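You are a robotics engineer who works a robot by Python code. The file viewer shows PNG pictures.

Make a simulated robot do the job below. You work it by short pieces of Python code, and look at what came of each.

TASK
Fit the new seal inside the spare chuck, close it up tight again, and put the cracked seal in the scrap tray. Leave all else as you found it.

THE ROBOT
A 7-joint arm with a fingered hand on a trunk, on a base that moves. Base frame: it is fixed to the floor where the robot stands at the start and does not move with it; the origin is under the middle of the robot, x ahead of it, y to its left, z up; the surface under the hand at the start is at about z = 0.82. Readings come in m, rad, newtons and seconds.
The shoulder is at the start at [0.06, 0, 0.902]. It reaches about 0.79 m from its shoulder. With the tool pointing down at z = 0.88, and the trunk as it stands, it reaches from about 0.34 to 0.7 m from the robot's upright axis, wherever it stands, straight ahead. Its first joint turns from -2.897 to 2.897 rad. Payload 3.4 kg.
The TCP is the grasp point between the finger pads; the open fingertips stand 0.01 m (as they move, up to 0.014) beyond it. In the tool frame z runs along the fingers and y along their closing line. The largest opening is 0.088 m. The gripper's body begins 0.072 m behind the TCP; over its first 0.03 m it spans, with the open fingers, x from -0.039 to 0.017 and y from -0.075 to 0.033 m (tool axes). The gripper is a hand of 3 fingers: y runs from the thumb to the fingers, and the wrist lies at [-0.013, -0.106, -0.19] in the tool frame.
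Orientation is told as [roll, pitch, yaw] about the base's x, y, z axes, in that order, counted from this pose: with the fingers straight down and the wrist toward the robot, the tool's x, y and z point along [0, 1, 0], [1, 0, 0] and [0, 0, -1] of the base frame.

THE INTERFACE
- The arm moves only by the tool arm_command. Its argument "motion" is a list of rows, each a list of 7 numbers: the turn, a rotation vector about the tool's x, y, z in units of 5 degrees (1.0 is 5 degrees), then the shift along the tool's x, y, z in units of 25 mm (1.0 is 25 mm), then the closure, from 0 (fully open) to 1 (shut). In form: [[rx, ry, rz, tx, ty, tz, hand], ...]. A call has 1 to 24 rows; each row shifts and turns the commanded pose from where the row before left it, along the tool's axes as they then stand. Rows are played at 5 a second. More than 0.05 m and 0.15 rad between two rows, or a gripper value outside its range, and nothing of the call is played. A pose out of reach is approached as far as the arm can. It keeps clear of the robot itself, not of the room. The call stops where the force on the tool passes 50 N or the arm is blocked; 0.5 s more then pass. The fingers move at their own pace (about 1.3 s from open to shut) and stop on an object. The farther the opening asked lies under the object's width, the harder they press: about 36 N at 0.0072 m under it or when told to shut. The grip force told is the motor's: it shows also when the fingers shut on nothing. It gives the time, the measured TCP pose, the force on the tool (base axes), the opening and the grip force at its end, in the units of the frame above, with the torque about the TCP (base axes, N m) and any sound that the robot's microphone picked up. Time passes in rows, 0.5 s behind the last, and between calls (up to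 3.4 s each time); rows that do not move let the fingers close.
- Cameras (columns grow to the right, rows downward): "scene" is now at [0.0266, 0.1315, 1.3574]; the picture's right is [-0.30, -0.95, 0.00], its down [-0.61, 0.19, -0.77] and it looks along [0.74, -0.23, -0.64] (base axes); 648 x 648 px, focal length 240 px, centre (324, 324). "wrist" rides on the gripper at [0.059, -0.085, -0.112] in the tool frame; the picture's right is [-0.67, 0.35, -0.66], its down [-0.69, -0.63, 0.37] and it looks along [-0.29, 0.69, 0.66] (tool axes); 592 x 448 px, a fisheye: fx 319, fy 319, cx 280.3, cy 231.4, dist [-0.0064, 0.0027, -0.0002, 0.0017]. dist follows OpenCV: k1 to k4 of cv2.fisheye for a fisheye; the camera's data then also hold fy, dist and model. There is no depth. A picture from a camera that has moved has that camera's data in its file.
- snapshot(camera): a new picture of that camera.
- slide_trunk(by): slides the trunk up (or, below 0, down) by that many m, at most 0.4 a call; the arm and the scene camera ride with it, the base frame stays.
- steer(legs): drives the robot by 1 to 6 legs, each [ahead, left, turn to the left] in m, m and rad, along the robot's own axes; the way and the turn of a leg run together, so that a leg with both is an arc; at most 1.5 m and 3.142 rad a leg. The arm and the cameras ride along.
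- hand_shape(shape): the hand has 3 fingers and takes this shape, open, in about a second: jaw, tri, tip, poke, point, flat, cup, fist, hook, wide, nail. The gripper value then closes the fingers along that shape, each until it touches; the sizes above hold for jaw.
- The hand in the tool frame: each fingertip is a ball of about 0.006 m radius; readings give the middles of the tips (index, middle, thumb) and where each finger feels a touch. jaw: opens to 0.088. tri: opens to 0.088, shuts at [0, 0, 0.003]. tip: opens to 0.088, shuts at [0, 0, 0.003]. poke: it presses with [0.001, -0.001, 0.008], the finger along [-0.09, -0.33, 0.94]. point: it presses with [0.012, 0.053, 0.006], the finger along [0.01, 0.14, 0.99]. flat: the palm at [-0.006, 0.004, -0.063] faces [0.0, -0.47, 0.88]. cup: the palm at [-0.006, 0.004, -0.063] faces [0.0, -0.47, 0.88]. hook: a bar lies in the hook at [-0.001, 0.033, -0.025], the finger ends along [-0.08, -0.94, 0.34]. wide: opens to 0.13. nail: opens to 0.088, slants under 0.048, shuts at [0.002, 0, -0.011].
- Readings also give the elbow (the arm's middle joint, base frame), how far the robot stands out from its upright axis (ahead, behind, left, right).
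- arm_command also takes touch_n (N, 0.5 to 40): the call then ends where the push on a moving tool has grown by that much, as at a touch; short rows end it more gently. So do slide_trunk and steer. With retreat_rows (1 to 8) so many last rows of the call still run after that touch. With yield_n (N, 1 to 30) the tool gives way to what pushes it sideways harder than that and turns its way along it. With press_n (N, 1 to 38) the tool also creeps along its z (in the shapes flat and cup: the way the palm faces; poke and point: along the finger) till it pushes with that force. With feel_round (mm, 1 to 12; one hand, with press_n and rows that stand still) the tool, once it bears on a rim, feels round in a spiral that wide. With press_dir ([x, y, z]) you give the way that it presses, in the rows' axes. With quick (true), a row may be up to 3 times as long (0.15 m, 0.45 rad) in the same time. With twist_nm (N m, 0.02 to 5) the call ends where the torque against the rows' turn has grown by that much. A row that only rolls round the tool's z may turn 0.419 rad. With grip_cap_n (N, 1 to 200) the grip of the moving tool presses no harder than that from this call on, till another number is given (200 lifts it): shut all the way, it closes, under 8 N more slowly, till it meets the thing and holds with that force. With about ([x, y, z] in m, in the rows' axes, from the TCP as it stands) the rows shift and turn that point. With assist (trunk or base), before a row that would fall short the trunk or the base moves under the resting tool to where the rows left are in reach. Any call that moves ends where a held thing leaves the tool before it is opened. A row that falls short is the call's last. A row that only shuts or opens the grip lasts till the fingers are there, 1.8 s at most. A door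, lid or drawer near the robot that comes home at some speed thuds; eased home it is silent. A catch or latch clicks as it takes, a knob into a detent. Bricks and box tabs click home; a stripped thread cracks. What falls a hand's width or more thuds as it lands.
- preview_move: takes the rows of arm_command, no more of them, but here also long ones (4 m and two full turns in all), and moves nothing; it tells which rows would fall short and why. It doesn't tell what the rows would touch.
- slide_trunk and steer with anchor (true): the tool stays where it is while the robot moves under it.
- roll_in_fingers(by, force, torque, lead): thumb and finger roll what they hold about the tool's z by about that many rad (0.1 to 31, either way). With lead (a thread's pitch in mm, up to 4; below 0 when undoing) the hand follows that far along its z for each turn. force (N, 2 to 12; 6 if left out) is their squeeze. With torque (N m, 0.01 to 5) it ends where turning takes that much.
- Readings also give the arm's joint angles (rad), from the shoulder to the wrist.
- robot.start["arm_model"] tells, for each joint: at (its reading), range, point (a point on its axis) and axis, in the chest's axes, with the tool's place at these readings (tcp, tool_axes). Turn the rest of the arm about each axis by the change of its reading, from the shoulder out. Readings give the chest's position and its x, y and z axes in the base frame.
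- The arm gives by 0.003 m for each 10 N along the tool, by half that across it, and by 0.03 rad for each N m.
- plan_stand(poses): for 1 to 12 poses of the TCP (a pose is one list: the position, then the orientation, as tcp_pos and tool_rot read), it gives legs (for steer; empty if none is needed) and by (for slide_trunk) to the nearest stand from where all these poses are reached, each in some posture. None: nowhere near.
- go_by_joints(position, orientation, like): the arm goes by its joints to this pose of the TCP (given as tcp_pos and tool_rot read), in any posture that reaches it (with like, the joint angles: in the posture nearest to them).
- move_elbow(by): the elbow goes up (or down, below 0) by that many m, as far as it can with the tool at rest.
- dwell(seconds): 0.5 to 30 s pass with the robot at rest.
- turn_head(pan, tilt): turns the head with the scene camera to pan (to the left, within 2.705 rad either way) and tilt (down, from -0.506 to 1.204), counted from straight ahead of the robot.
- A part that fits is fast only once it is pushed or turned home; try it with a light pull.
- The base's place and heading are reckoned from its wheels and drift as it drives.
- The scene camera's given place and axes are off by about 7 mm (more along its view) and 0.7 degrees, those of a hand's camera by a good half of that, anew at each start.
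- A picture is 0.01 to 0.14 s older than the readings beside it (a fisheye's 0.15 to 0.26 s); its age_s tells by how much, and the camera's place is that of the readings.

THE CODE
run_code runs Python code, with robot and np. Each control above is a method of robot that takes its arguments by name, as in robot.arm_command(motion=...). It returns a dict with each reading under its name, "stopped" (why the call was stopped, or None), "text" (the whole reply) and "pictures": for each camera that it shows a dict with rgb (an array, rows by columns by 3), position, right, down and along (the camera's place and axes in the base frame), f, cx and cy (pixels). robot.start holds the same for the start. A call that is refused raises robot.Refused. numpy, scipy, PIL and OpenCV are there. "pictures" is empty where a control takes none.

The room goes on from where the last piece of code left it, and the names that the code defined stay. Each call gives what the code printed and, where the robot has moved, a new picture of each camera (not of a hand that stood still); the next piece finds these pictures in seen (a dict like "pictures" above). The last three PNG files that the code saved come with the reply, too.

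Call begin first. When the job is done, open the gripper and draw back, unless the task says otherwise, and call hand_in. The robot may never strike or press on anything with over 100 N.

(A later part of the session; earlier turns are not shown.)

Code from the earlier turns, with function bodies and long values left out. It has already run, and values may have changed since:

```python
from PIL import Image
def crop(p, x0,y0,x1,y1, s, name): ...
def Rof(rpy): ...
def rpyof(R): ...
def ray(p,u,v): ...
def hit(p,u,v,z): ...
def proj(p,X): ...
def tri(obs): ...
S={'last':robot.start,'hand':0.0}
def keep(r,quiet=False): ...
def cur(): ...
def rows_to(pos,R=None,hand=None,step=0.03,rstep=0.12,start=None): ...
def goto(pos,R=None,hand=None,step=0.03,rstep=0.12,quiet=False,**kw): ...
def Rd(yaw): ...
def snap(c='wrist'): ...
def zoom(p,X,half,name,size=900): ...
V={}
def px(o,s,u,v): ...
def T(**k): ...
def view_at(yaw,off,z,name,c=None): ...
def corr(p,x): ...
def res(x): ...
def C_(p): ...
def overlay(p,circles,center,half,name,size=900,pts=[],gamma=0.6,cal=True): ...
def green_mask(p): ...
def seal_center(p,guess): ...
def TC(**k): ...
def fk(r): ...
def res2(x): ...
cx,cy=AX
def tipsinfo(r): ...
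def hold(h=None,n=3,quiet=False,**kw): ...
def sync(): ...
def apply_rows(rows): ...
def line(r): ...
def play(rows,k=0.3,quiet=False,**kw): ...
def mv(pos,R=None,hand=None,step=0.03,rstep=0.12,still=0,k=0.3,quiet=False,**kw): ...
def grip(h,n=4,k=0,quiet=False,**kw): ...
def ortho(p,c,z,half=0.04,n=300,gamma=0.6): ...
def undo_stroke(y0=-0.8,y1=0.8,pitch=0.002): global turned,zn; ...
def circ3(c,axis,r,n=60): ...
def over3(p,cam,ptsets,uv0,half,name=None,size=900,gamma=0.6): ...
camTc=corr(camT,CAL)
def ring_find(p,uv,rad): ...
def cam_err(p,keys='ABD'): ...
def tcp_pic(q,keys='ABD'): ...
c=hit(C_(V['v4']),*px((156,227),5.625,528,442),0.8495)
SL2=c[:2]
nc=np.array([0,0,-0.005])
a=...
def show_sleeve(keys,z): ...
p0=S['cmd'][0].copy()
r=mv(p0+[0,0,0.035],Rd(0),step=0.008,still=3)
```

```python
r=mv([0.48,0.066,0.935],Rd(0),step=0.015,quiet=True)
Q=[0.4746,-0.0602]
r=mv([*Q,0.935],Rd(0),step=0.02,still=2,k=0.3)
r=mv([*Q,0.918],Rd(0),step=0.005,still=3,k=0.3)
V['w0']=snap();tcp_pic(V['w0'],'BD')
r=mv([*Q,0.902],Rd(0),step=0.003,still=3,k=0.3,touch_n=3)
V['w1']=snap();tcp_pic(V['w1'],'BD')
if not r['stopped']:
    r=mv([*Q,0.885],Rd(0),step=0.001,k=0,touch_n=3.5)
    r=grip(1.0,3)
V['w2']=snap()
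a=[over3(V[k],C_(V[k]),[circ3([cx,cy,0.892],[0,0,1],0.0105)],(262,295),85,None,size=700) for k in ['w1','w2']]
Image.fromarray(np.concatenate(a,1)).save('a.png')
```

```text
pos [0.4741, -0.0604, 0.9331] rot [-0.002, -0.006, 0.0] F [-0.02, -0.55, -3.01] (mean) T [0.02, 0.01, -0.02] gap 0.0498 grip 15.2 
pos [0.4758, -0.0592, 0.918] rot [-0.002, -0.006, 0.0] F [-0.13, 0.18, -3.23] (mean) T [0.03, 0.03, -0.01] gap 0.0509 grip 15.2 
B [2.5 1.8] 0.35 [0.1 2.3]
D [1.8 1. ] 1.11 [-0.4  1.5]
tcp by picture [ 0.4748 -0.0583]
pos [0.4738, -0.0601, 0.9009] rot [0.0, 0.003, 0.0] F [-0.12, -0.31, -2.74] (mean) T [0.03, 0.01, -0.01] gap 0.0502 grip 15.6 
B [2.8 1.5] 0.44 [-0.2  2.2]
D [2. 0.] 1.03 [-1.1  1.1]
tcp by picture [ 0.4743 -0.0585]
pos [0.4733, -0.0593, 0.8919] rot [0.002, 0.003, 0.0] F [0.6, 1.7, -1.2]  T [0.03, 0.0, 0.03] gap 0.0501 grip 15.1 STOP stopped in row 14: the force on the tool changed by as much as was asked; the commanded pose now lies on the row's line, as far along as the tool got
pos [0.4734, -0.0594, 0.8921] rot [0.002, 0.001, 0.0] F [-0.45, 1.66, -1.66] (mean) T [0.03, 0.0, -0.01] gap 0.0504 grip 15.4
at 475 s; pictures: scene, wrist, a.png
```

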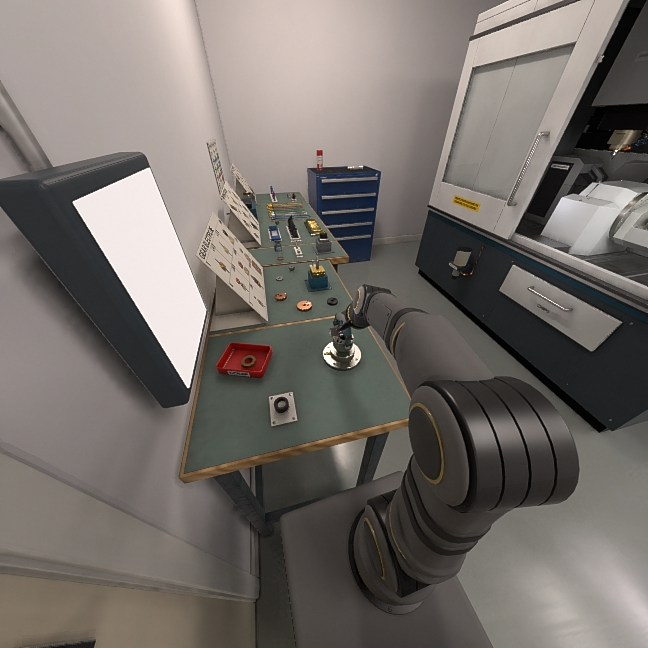

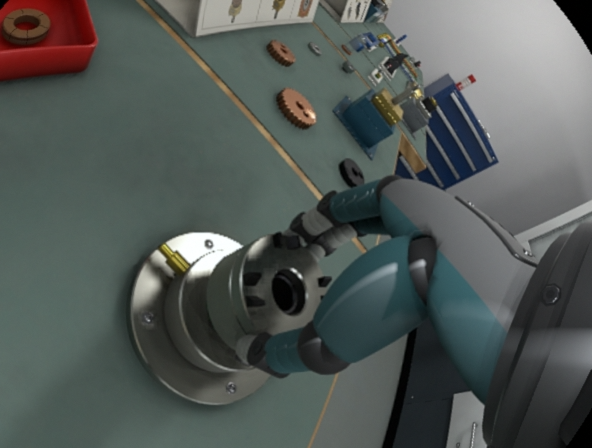

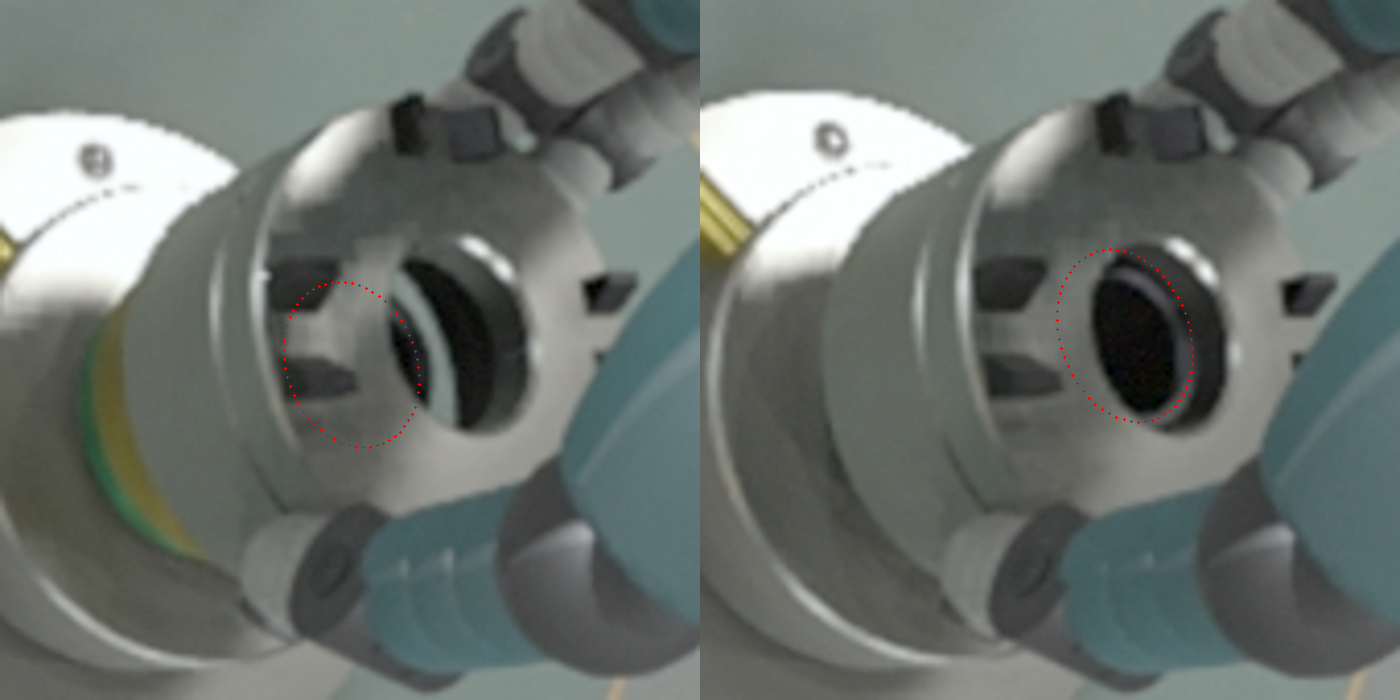

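```python
p0=S['cmd'][0].copy()
r=mv(p0+[0.0003,0.0007,0],Rd(0),k=0,still=3)
p0=S['cmd'][0].copy()
r=mv([p0[0],p0[1],0.872],Rd(0),step=0.001,k=0,touch_n=6)
r=grip(1.0,3);tipsinfo(r)
V['w3']=snap()
a=[over3(V[k],C_(V[k]),[circ3([cx,cy,0.892],[0,0,1],0.0105)],(262,295),100,None,size=700) for k in ['s1','w3']]
Image.fromarray(np.concatenate(a,1)).save('a.png')
```

```text
pos [0.4734, -0.0594, 0.8921] rot [0.002, 0.001, 0.0] F [-0.83, 2.11, -1.52] (mean) T [0.01, -0.02, -0.01] gap 0.0504 grip 15.0 
pos [0.4744, -0.0596, 0.8767] rot [-0.001, -0.002, -0.001] F [-3.0, 1.3, -1.1]  T [-0.01, 0.02, 0.01] gap 0.0493 grip 14.7 STOP stopped in row 20: the force on the tool changed by as much as was asked; the commanded pose now lies on the row's line, as far along as the tool got
pos [0.4744, -0.0596, 0.8767] rot [-0.001, -0.002, -0.001] F [-2.73, 0.65, -2.17] (mean) T [-0.02, 0.01, 0.01] gap 0.0493 grip 15.0 
tips tool [[0.0066, 0.0319, 0.0043], [-0.0077, 0.0334, 0.004], [-0.0005, -0.0301, 0.0026]] base [[0.5063, -0.053, 0.8725], [0.5078, -0.0673, 0.8728], [0.4443, -0.0601, 0.874]]
at 481 s; pictures: scene, wrist, a.png
```

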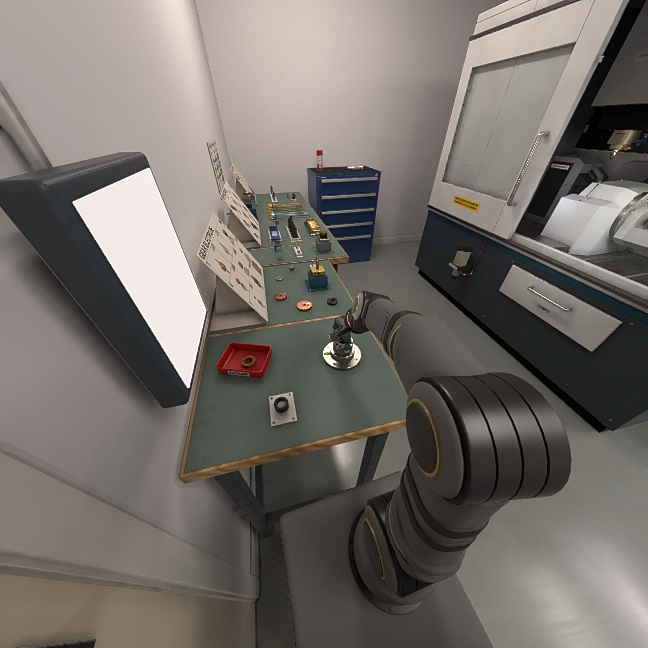

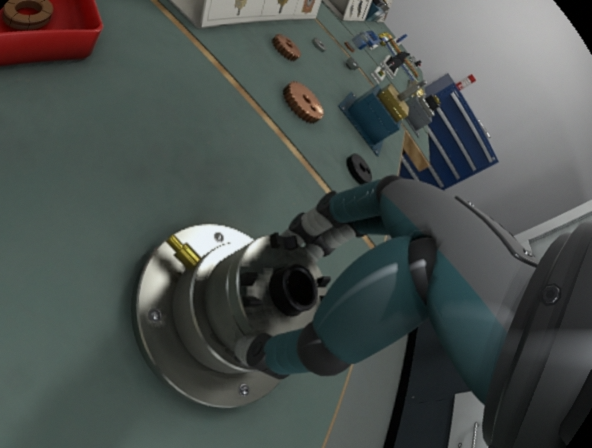

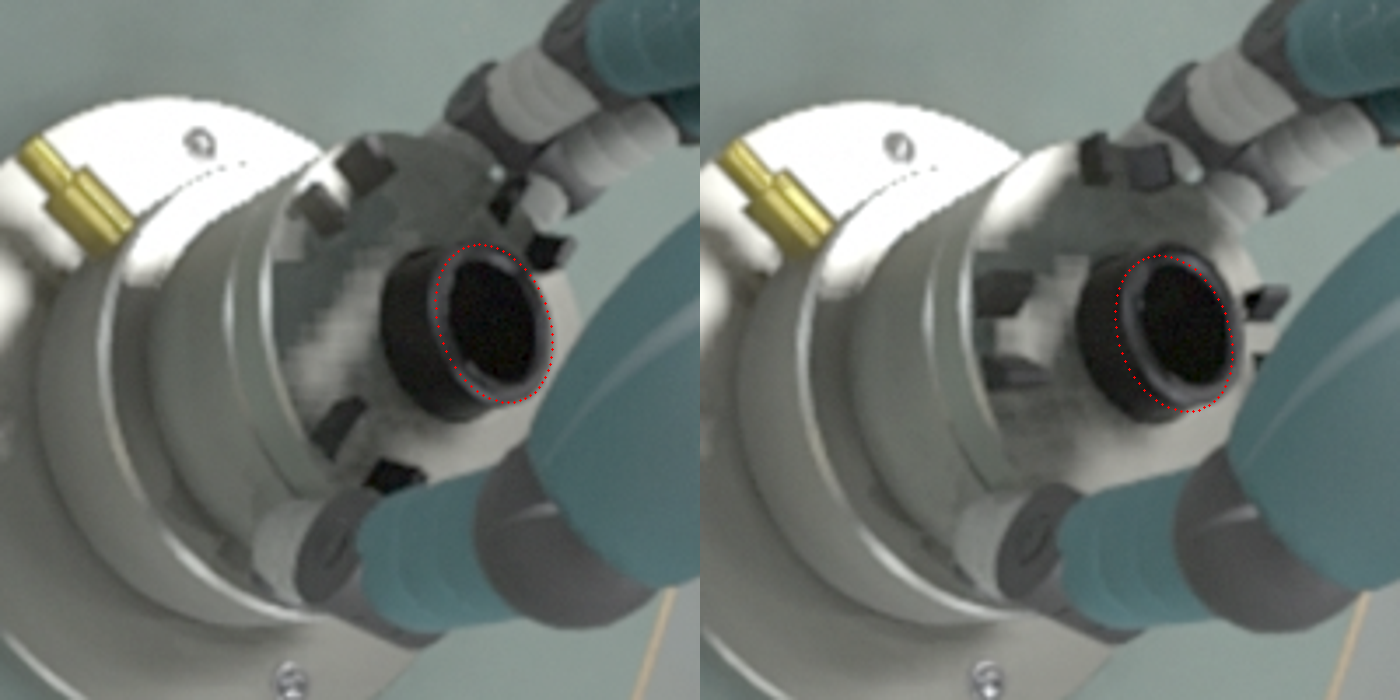

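```python
p0=S['cmd'][0].copy()
r=mv(p0+[-0.0006,0,-0.002],Rd(0),step=0.001,k=0,still=3)
grip(0.1,5,quiet=True)
r=mv([0.475,-0.0605,0.935],Rd(0),step=0.012,quiet=True)
r=mv([0.46,-0.16,0.945],Rd(0),quiet=True)
r=mv([0.45,-0.165,0.92],Rof([0,-0.45,0]),still=3);V['t6']=snap()
circ=[(cx,cy,0.854,0.0285),(cx,cy,0.883,0.0285),(cx,cy,0.892,0.0105)]
a=[overlay(V[k],circ,[cx,cy,0.872],70,None,size=700) for k in ['c','t6']]
Image.fromarray(np.concatenate(a,1)).save('a.png')
```

```text
pos [0.4742, -0.0595, 0.8762] rot [-0.001, -0.004, -0.001] F [-0.74, 0.0, 1.89] (mean) T [-0.01, -0.02, -0.04] gap 0.0492 grip 14.8 
pos [0.4503, -0.1652, 0.9201] rot [-0.001, -0.448, 0.004] F [-0.08, -0.04, 0.3] (mean) T [-0.02, 0.0, 0.02] gap 0.0804 grip 0.0
at 490 s; pictures: scene, wrist, a.png
```

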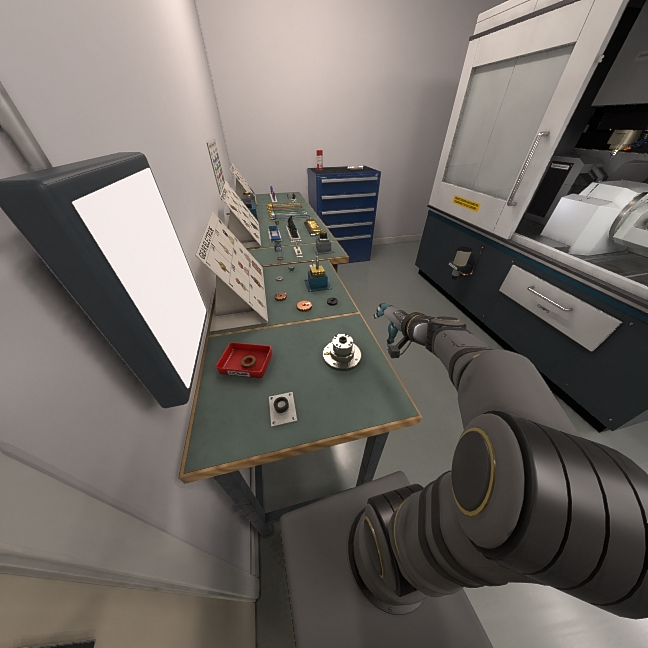

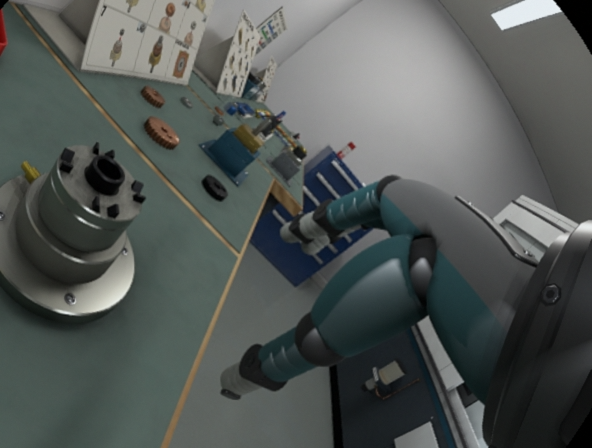

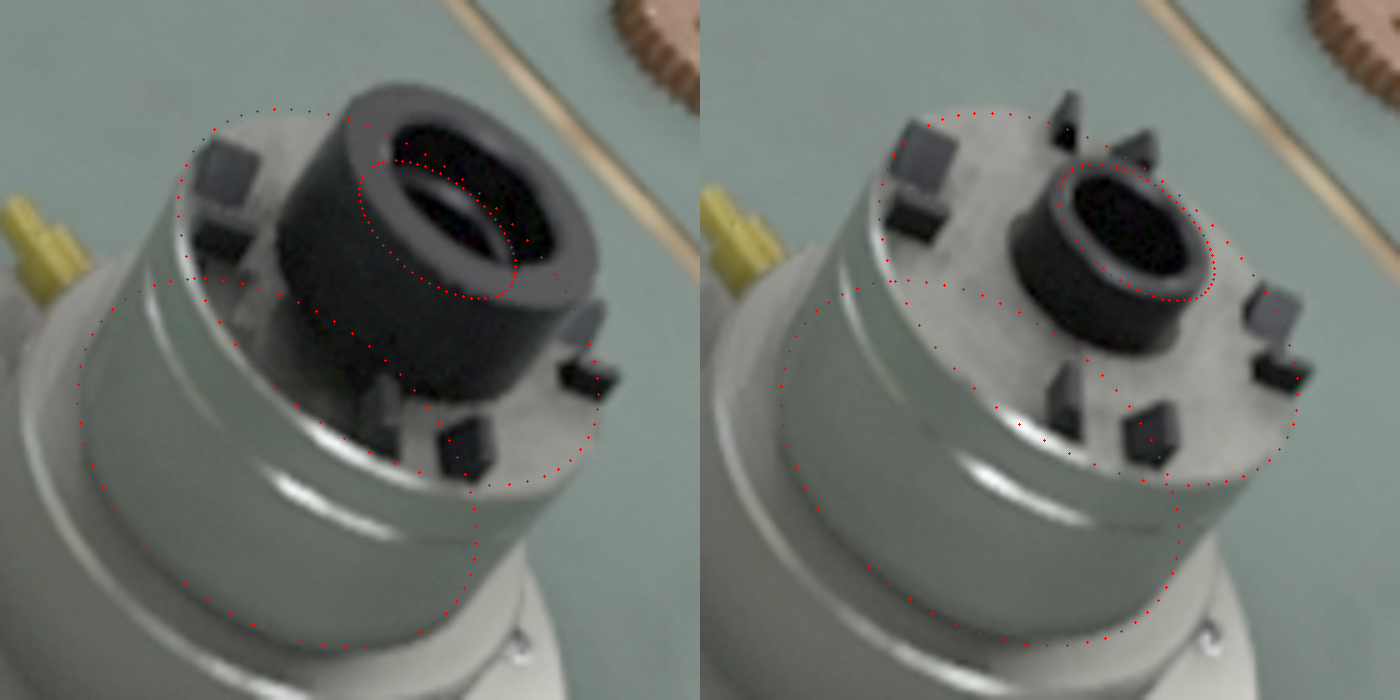

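```python
r=mv([0.46,-0.15,0.95],Rd(0),hand=0.42,quiet=True)
r=mv([0.40,0.05,0.94],Rd(0),quiet=True)
NP=[0.3578,0.1385]
r=mv([*NP,0.90],Rd(0),quiet=True)
r=mv([*NP,0.865],Rd(0),step=0.012,still=3)
V['x0']=snap()
r=mv([*NP,0.8455],Rd(0),step=0.004,still=3,touch_n=3);print(r['joint angles'])
V['x1']=snap()
def show_nut(keys,c):
    nc=np.array(c)
    a=[over3(V[k],camTc,[np.r_[circ3(nc,[0,0,1],0.0165),circ3(nc,[0,0,1],0.0115)],np.r_[circ3(nc+[0,0,0.016],[0,0,1],0.0165),circ3(nc+[0,0,0.016],[0,0,1],0.0115)]],(268,295),55,None,size=700) for k in keys]
    Image.fromarray(np.concatenate(a,1)).save('a.png')
show_nut(['n4','x1'],[0,0,-0.0015])
```

```text
pos [0.3584, 0.1386, 0.8655] rot [0.005, 0.0, 0.003] F [0.06, 0.2, -0.46] (mean) T [-0.01, -0.01, -0.02] gap 0.052 grip 0.0 
pos [0.3568, 0.1381, 0.8456] rot [-0.006, 0.003, 0.003] F [-0.05, 0.04, 0.13] (mean) T [0.02, -0.04, -0.02] gap 0.052 grip 0.1 
[0.166, -0.456, 0.637, 2.435, -0.059, 0.504, 0.538]
at 498 s; pictures: scene, wrist, a.png
```

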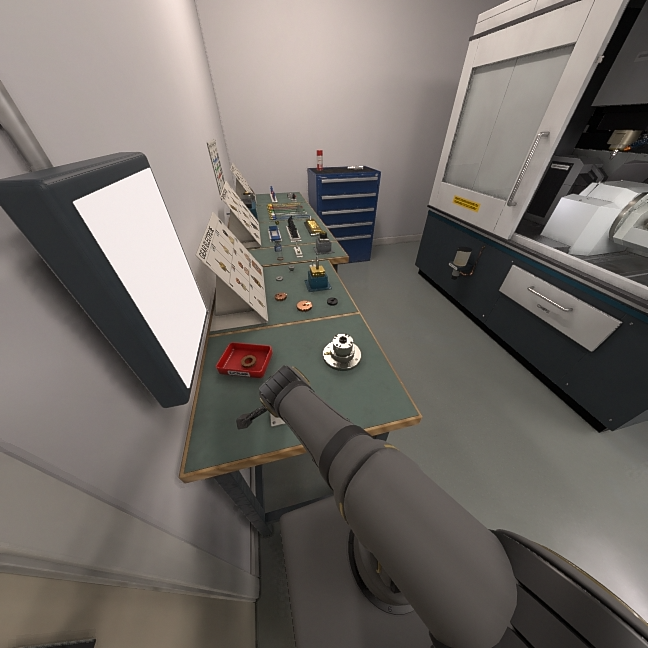

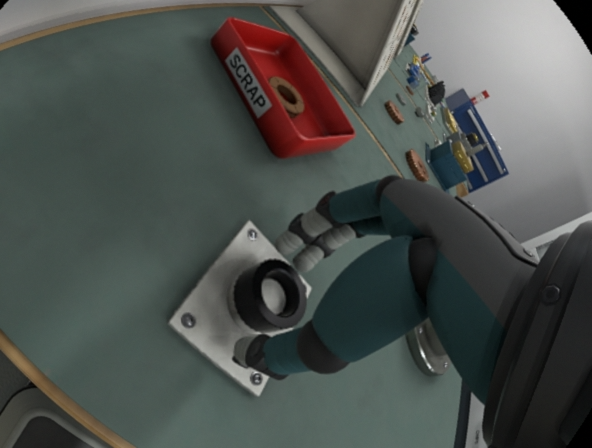

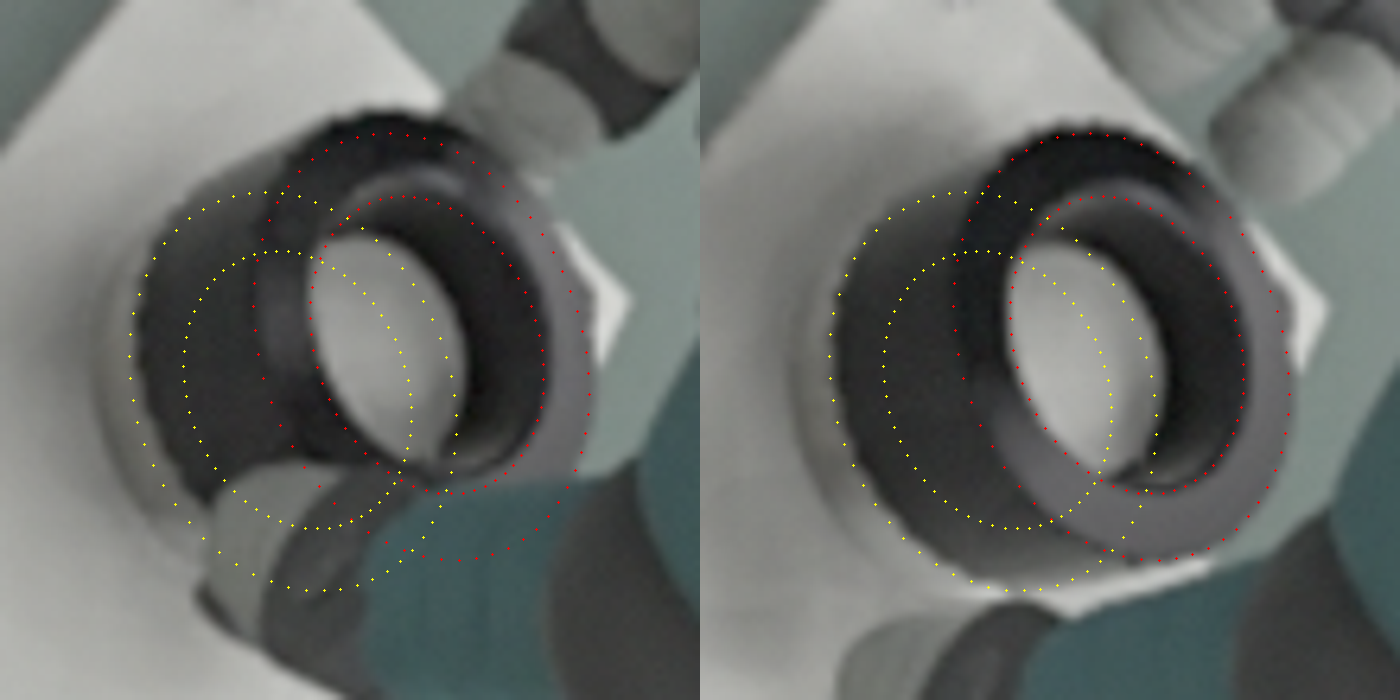

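```python
r=grip(1.0,10,grip_cap_n=12);tipsinfo(r);print(r.get('touch'))
p0=S['cmd'][0].copy()
r=mv(p0+[0,0,0.02],Rd(0),step=0.003,k=0,touch_n=5,still=2)
V['x2']=snap()
if not r['stopped']:
    r=mv(p0+[0.01,-0.01,0.09],Rd(0),step=0.02,quiet=True)
    r=mv([0.475,-0.0604,0.935],Rd(0.4),step=0.02,quiet=True)
    r=mv([0.4753,-0.0604,0.925],Rd(0.8),step=0.02,still=2)
    r=mv([0.4753,-0.0604,0.911],Rd(0.8),step=0.005,still=3);tipsinfo(r)
    V['x3']=snap()
    show_nut(['x2','x3'],[0,0,-0.0015])
    overlay(V['x3'],[(cx,cy,0.892,0.0105),(cx,cy,0.883,0.0105),(cx,cy,0.883,0.0285)],[cx,cy,0.895],65,'b.png')
```

```text
pos [0.3573, 0.138, 0.8454] rot [-0.006, 0.003, 0.003] F [1.36, -0.17, -0.06] (mean) T [-0.03, -0.03, 0.01] gap 0.0279 grip 12.2 
tips tool [[0.0076, 0.0196, 0.0042], [-0.0077, 0.0207, 0.0037], [0.0005, -0.0211, 0.0014]] base [[0.3769, 0.1456, 0.8411], [0.378, 0.1303, 0.8417], [0.3362, 0.1384, 0.8441]]
[[0.0067, 0.0157, 0.0045], [-0.0062, 0.0172, 0.0031], [0.0006, -0.0172, 0.0018]]
pos [0.3568, 0.1386, 0.8673] rot [-0.006, 0.003, 0.003] F [-0.07, -0.32, -0.42] (mean) T [0.0, -0.02, 0.01] gap 0.0268 grip 12.3 
pos [0.474, -0.062, 0.926] rot [0.004, 0.001, 0.8] F [0.16, 0.53, -0.39] (mean) T [-0.03, -0.01, 0.0] gap 0.0273 grip 11.9 
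pos [0.4778, -0.0596, 0.91] rot [-0.003, -0.003, 0.801] F [0.02, 0.01, -0.92] (mean) T [-0.01, 0.03, 0.0] gap 0.027 grip 11.9 
tips tool [[0.0066, 0.019, 0.0028], [-0.0081, 0.0187, 0.0022], [0.0, -0.0219, 0.003]] base [[0.4863, -0.0414, 0.9072], [0.4966, -0.0518, 0.9079], [0.4626, -0.0753, 0.9069]]
b.png origin 190 233 scale 6.923076923076923
at 511 s; pictures: scene, wrist, a.png, b.png
```

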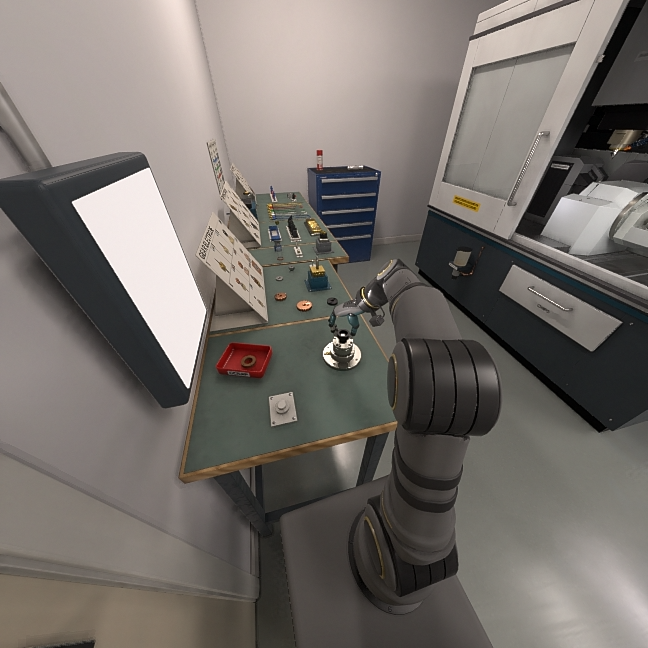

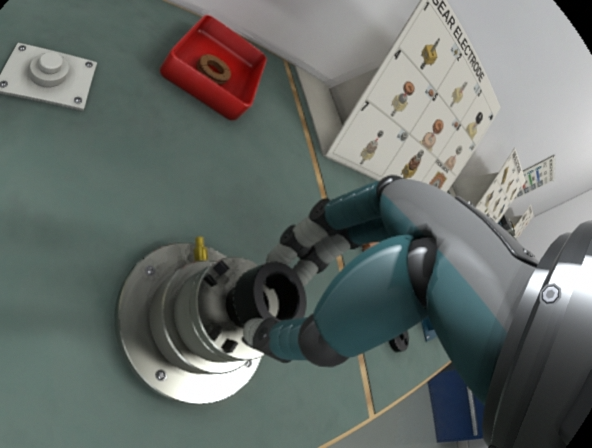

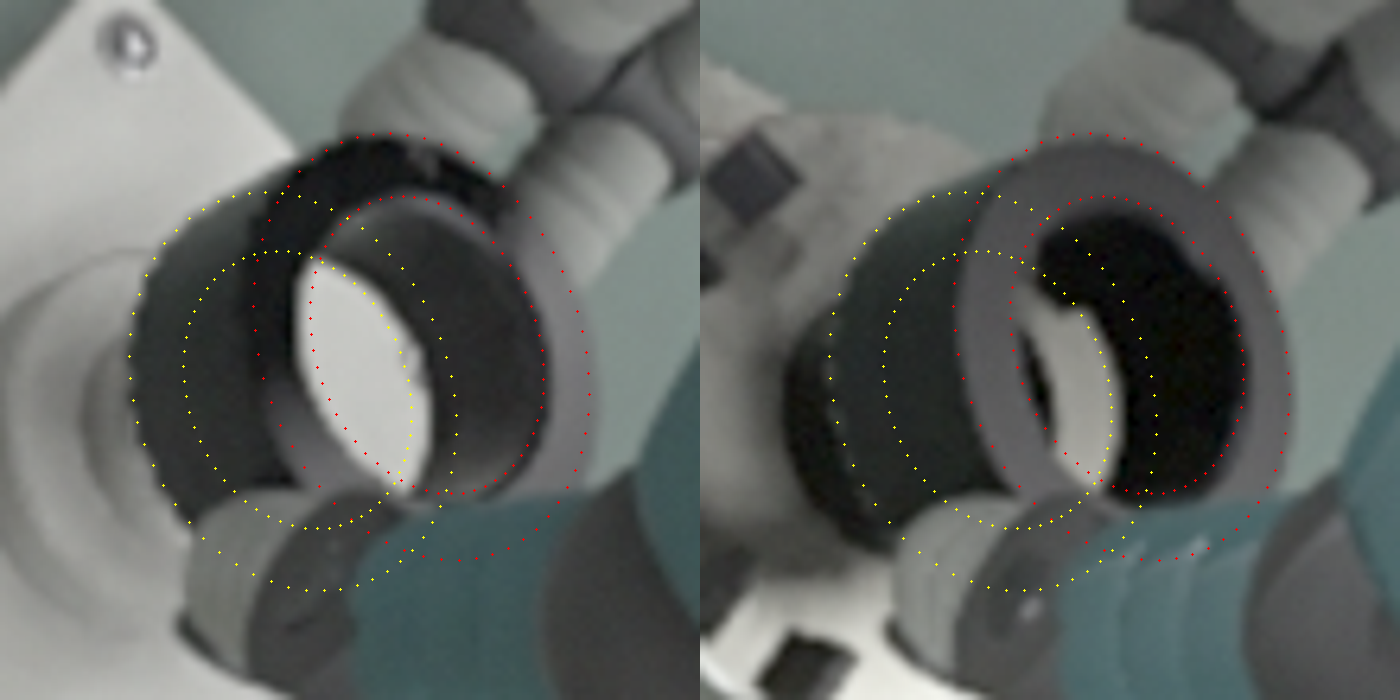

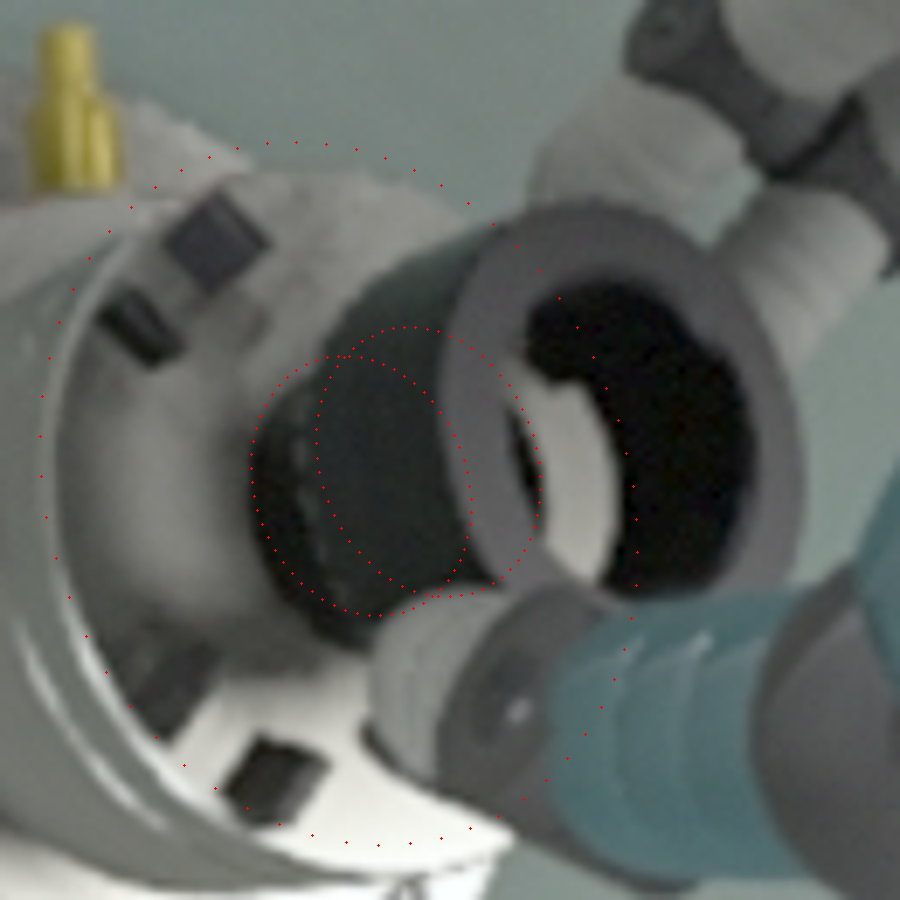

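```python
def nudge(dx,dy,dz=0,still=3,**kw): return play([[0,0,0,dx/25.,dy/25.,dz/25.,S['hand']]]+[[0]*6+[S['hand']]]*still,k=0,**kw)
r=nudge(0.3,-2.7,1.5)
V['x4']=snap()
def show_stud(k,name='b.png',c=None):
    # stud circles drawn as if exactly on the tool axis through c
    zt=cur()[0][2]; c=(-0.0003,-0.0007) if c is None else c
    over3(V[k],camTc,[np.r_[circ3([*c,zt-0.892],[0,0,1],0.0105),circ3([*c,zt-0.883],[0,0,1],0.0105)],circ3([*c,zt-0.883],[0,0,1],0.0285),circ3([*c,zt-0.854],[0,0,1],0.036)],(245,300),85,name)
show_stud('x4')
```

```text
pos [0.4757, -0.0616, 0.9094] rot [-0.003, -0.003, 0.801] F [-0.09, 0.29, -0.55] (mean) T [-0.01, -0.01, 0.02] gap 0.027 grip 11.9 
b.png origin 160 215 scale 5.294117647058823
at 512 s; pictures: scene, wrist, b.png
```

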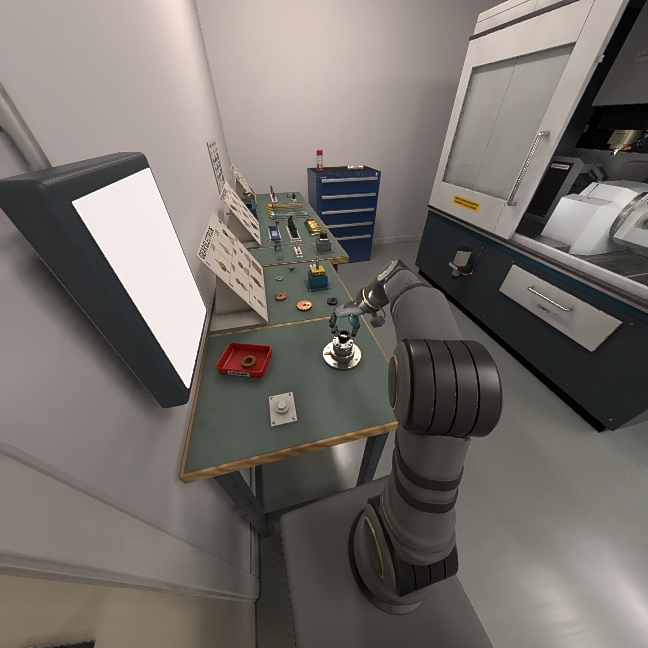

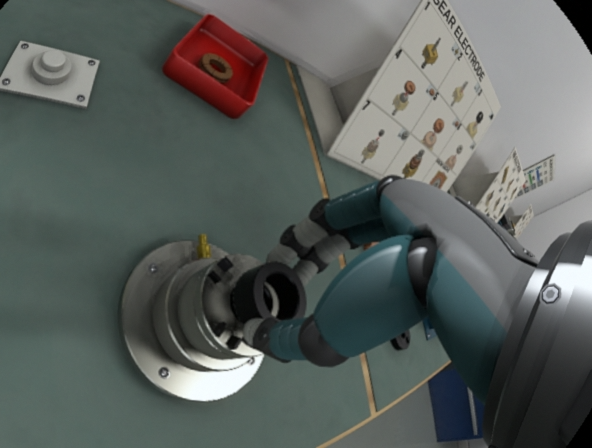

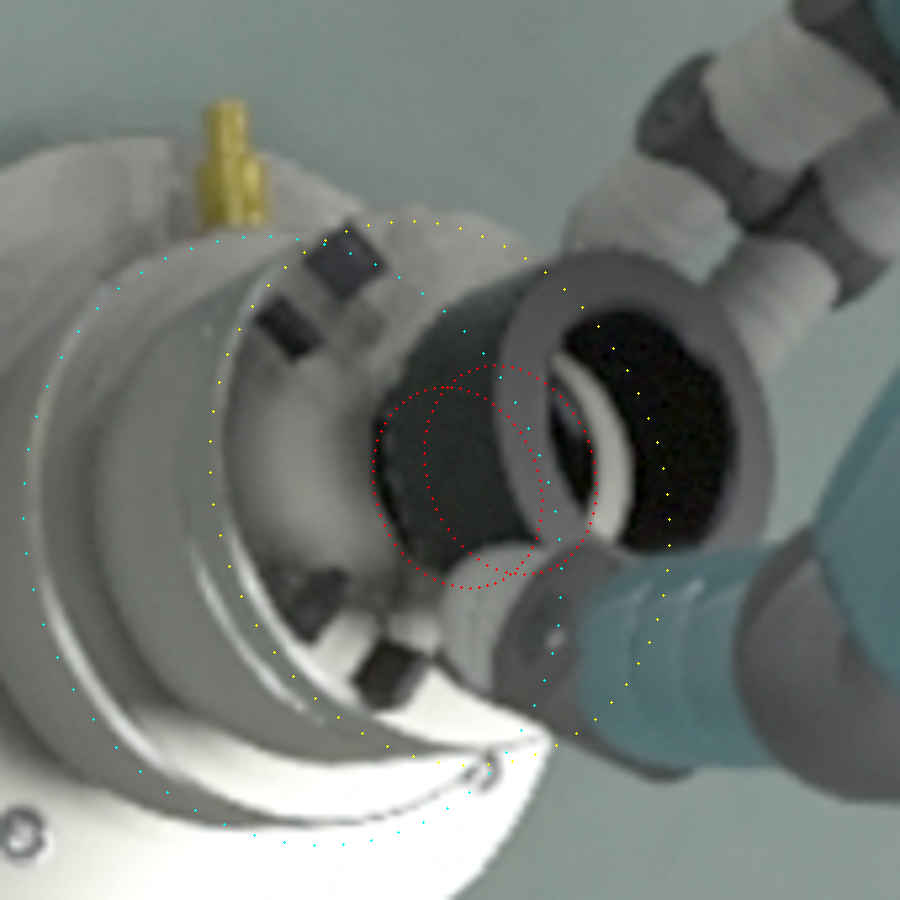

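```python
r=nudge(0,0.5,0,still=1,quiet=True)
r=play([[0,0,0,0,0,0.03,1.0]]*14,k=0,touch_n=3)
r=grip(1.0,4);tipsinfo(r)
V['x5']=snap();show_stud('x5')
```

```text
pos [0.4741, -0.0616, 0.906] rot [-0.004, -0.005, 0.801] F [1.6, 0.4, 0.6]  T [0.03, 0.0, -0.01] gap 0.0273 grip 12.3 STOP stopped in row 9: the force on the tool changed by as much as was asked; the commanded pose now lies on the row's line, as far along as the tool got
pos [0.4738, -0.0615, 0.9063] rot [-0.003, -0.005, 0.801] F [0.57, 0.03, 1.28] (mean) T [0.07, 0.0, -0.01] gap 0.0268 grip 12.5 
tips tool [[0.0076, 0.0185, 0.0039], [-0.0068, 0.019, 0.003], [0.0, -0.0219, 0.003]] base [[0.4812, -0.0429, 0.9025], [0.4919, -0.0526, 0.9034], [0.4586, -0.0772, 0.9032]]
b.png origin 160 215 scale 5.294117647058823
at 516 s; pictures: scene, wrist, b.png
```

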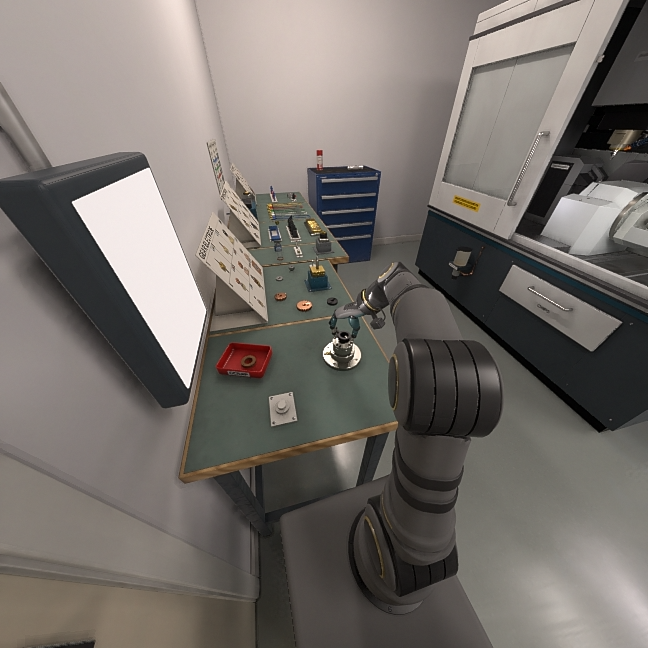

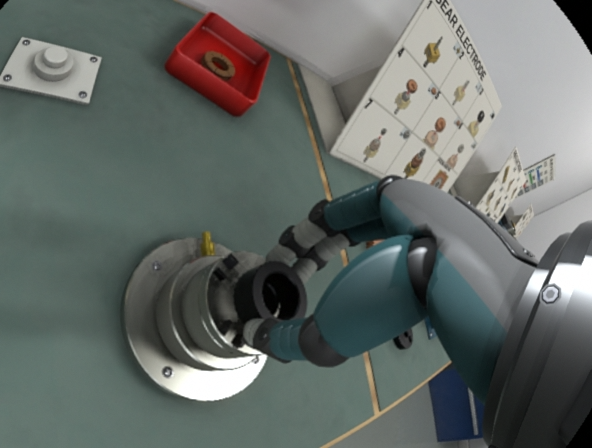

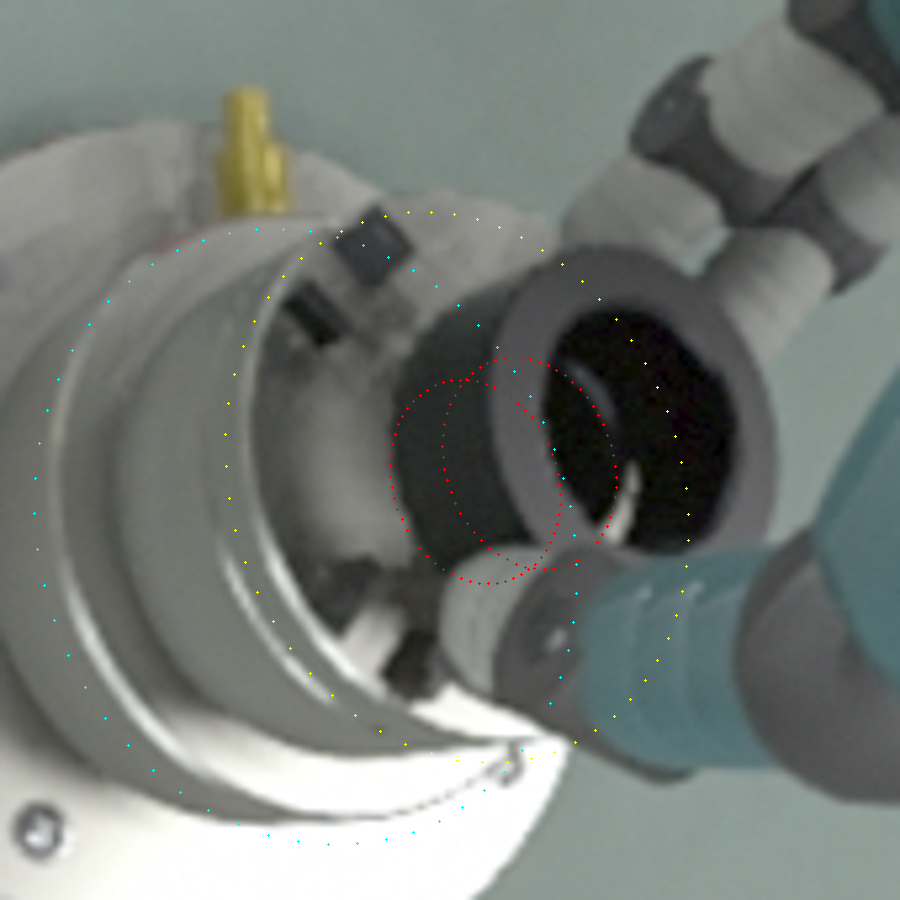

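```python
r=nudge(0,0,-1.2,still=1,quiet=True)
r=nudge(-0.2,1.6,0,still=2)
V['x6']=snap();show_stud('x6','a.png')
r=play([[0,0,0,0,0,0.03,1.0]]*12,k=0,touch_n=3)
r=grip(1.0,4);tipsinfo(r)
V['x7']=snap();show_stud('x7')
```

```text
pos [0.4751, -0.0613, 0.9067] rot [-0.003, -0.003, 0.801] F [-0.53, 0.03, -0.59] (mean) T [0.03, -0.01, -0.01] gap 0.0268 grip 11.7 
a.png origin 160 215 scale 5.294117647058823
pos [0.4753, -0.0606, 0.9041] rot [-0.003, -0.005, 0.801] F [0.3, 0.0, 0.8]  T [0.07, -0.01, -0.01] gap 0.0269 grip 11.7 STOP stopped in row 7: the force on the tool changed by as much as was asked; the commanded pose now lies on the row's line, as far along as the tool got
pos [0.4751, -0.0609, 0.9041] rot [-0.003, -0.005, 0.801] F [1.58, 1.12, 0.7] (mean) T [-0.01, -0.02, 0.01] gap 0.0269 grip 12.2 
tips tool [[0.0072, 0.0189, 0.004], [-0.0071, 0.02, 0.003], [0.0008, -0.0207, 0.0034]] base [[0.4831, -0.0423, 0.9002], [0.4941, -0.0515, 0.9012], [0.4601, -0.0752, 0.9006]]
b.png origin 160 215 scale 5.294117647058823
at 520 s; pictures: scene, wrist, a.png, b.png
```

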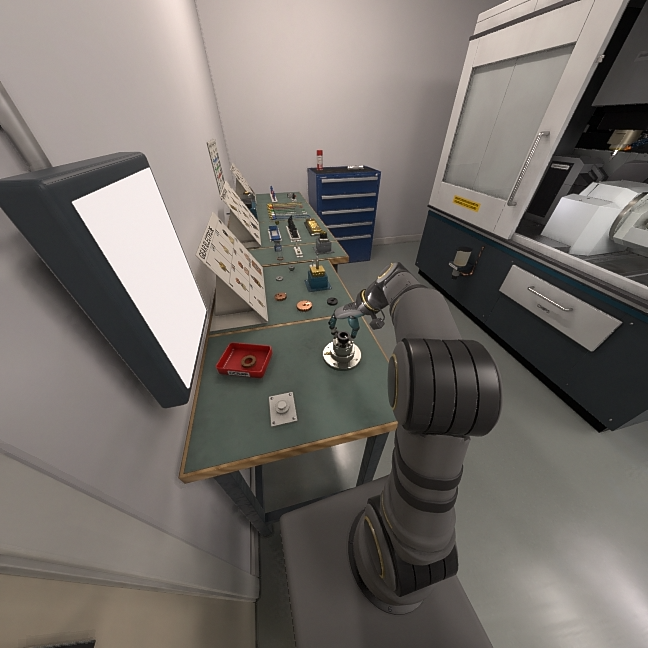

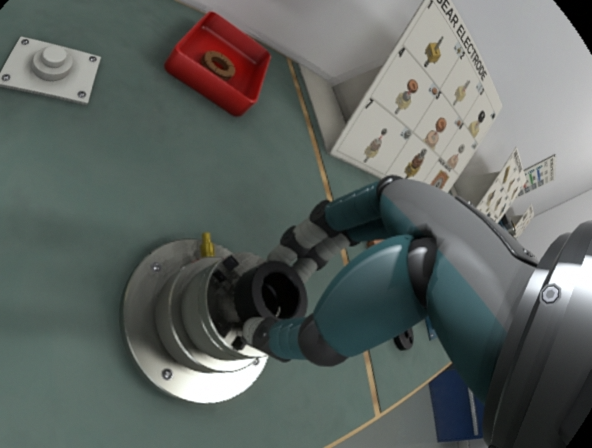

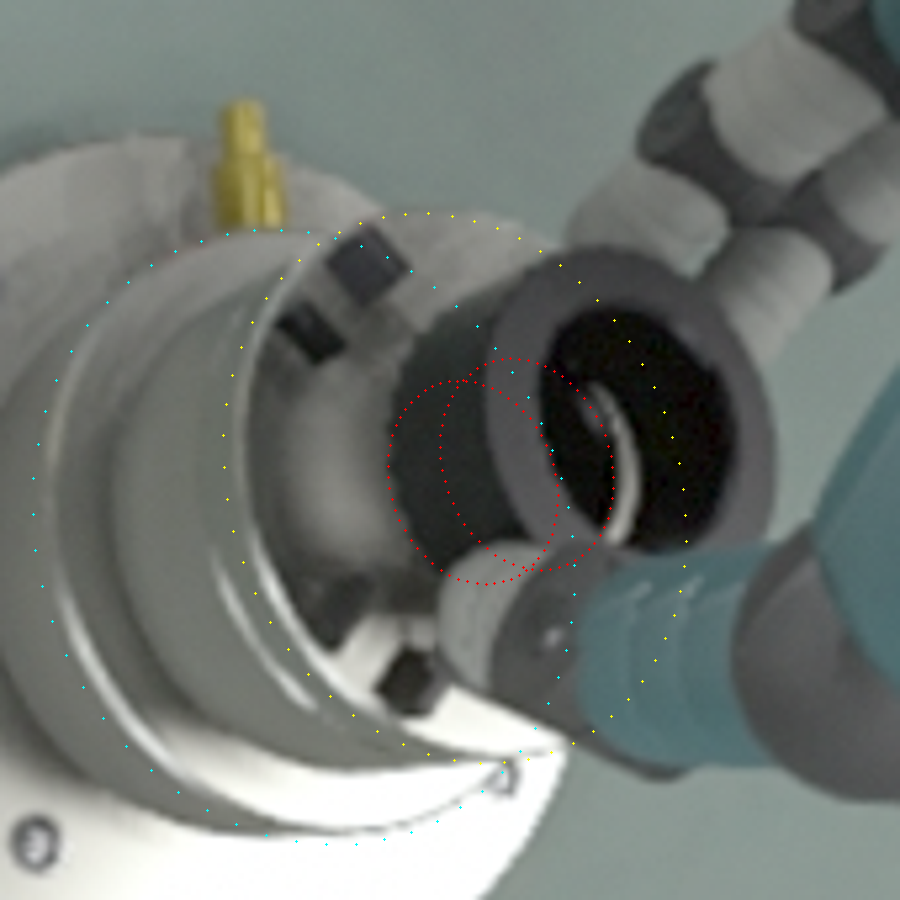

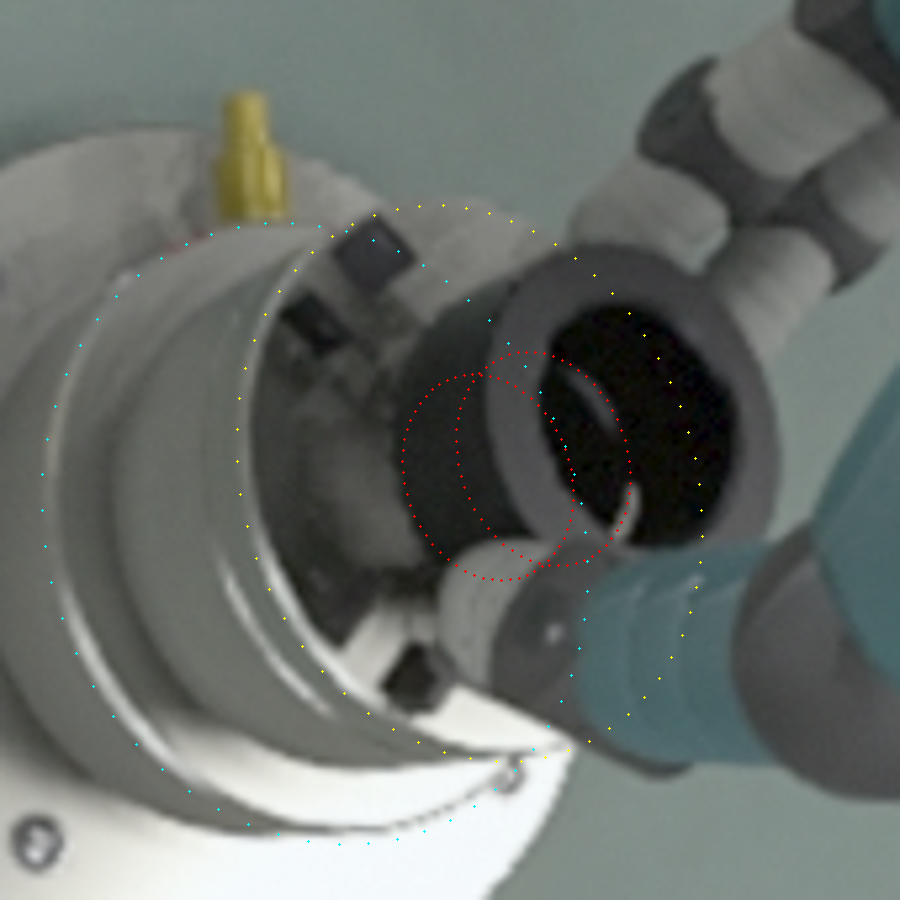

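```python
r=nudge(0,0.8,0,still=3)
r=play([[0]*6+[1.0]]*8,press_n=4)
tipsinfo(r)
V['x8']=snap();show_stud('x8')
show_nut(['x3','x8'],[-0.0003,-0.0005,-0.0015])
```

```text
pos [0.475, -0.0605, 0.9043] rot [-0.004, -0.005, 0.801] F [0.91, 0.17, 1.04] (mean) T [0.02, -0.05, 0.0] gap 0.0263 grip 11.7 
pos [0.4758, -0.0593, 0.9015] rot [-0.004, -0.005, 0.801] F [1.72, 0.88, 1.25] (mean) T [0.01, -0.01, -0.02] gap 0.026 grip 11.6 
tips tool [[0.0072, 0.0202, 0.0046], [-0.0081, 0.0201, 0.0041], [0.0008, -0.0207, 0.0034]] base [[0.4847, -0.0398, 0.897], [0.4956, -0.0505, 0.8975], [0.4608, -0.0736, 0.898]]
b.png origin 160 215 scale 5.294117647058823
at 522 s; pictures: scene, wrist, b.png, a.png
```

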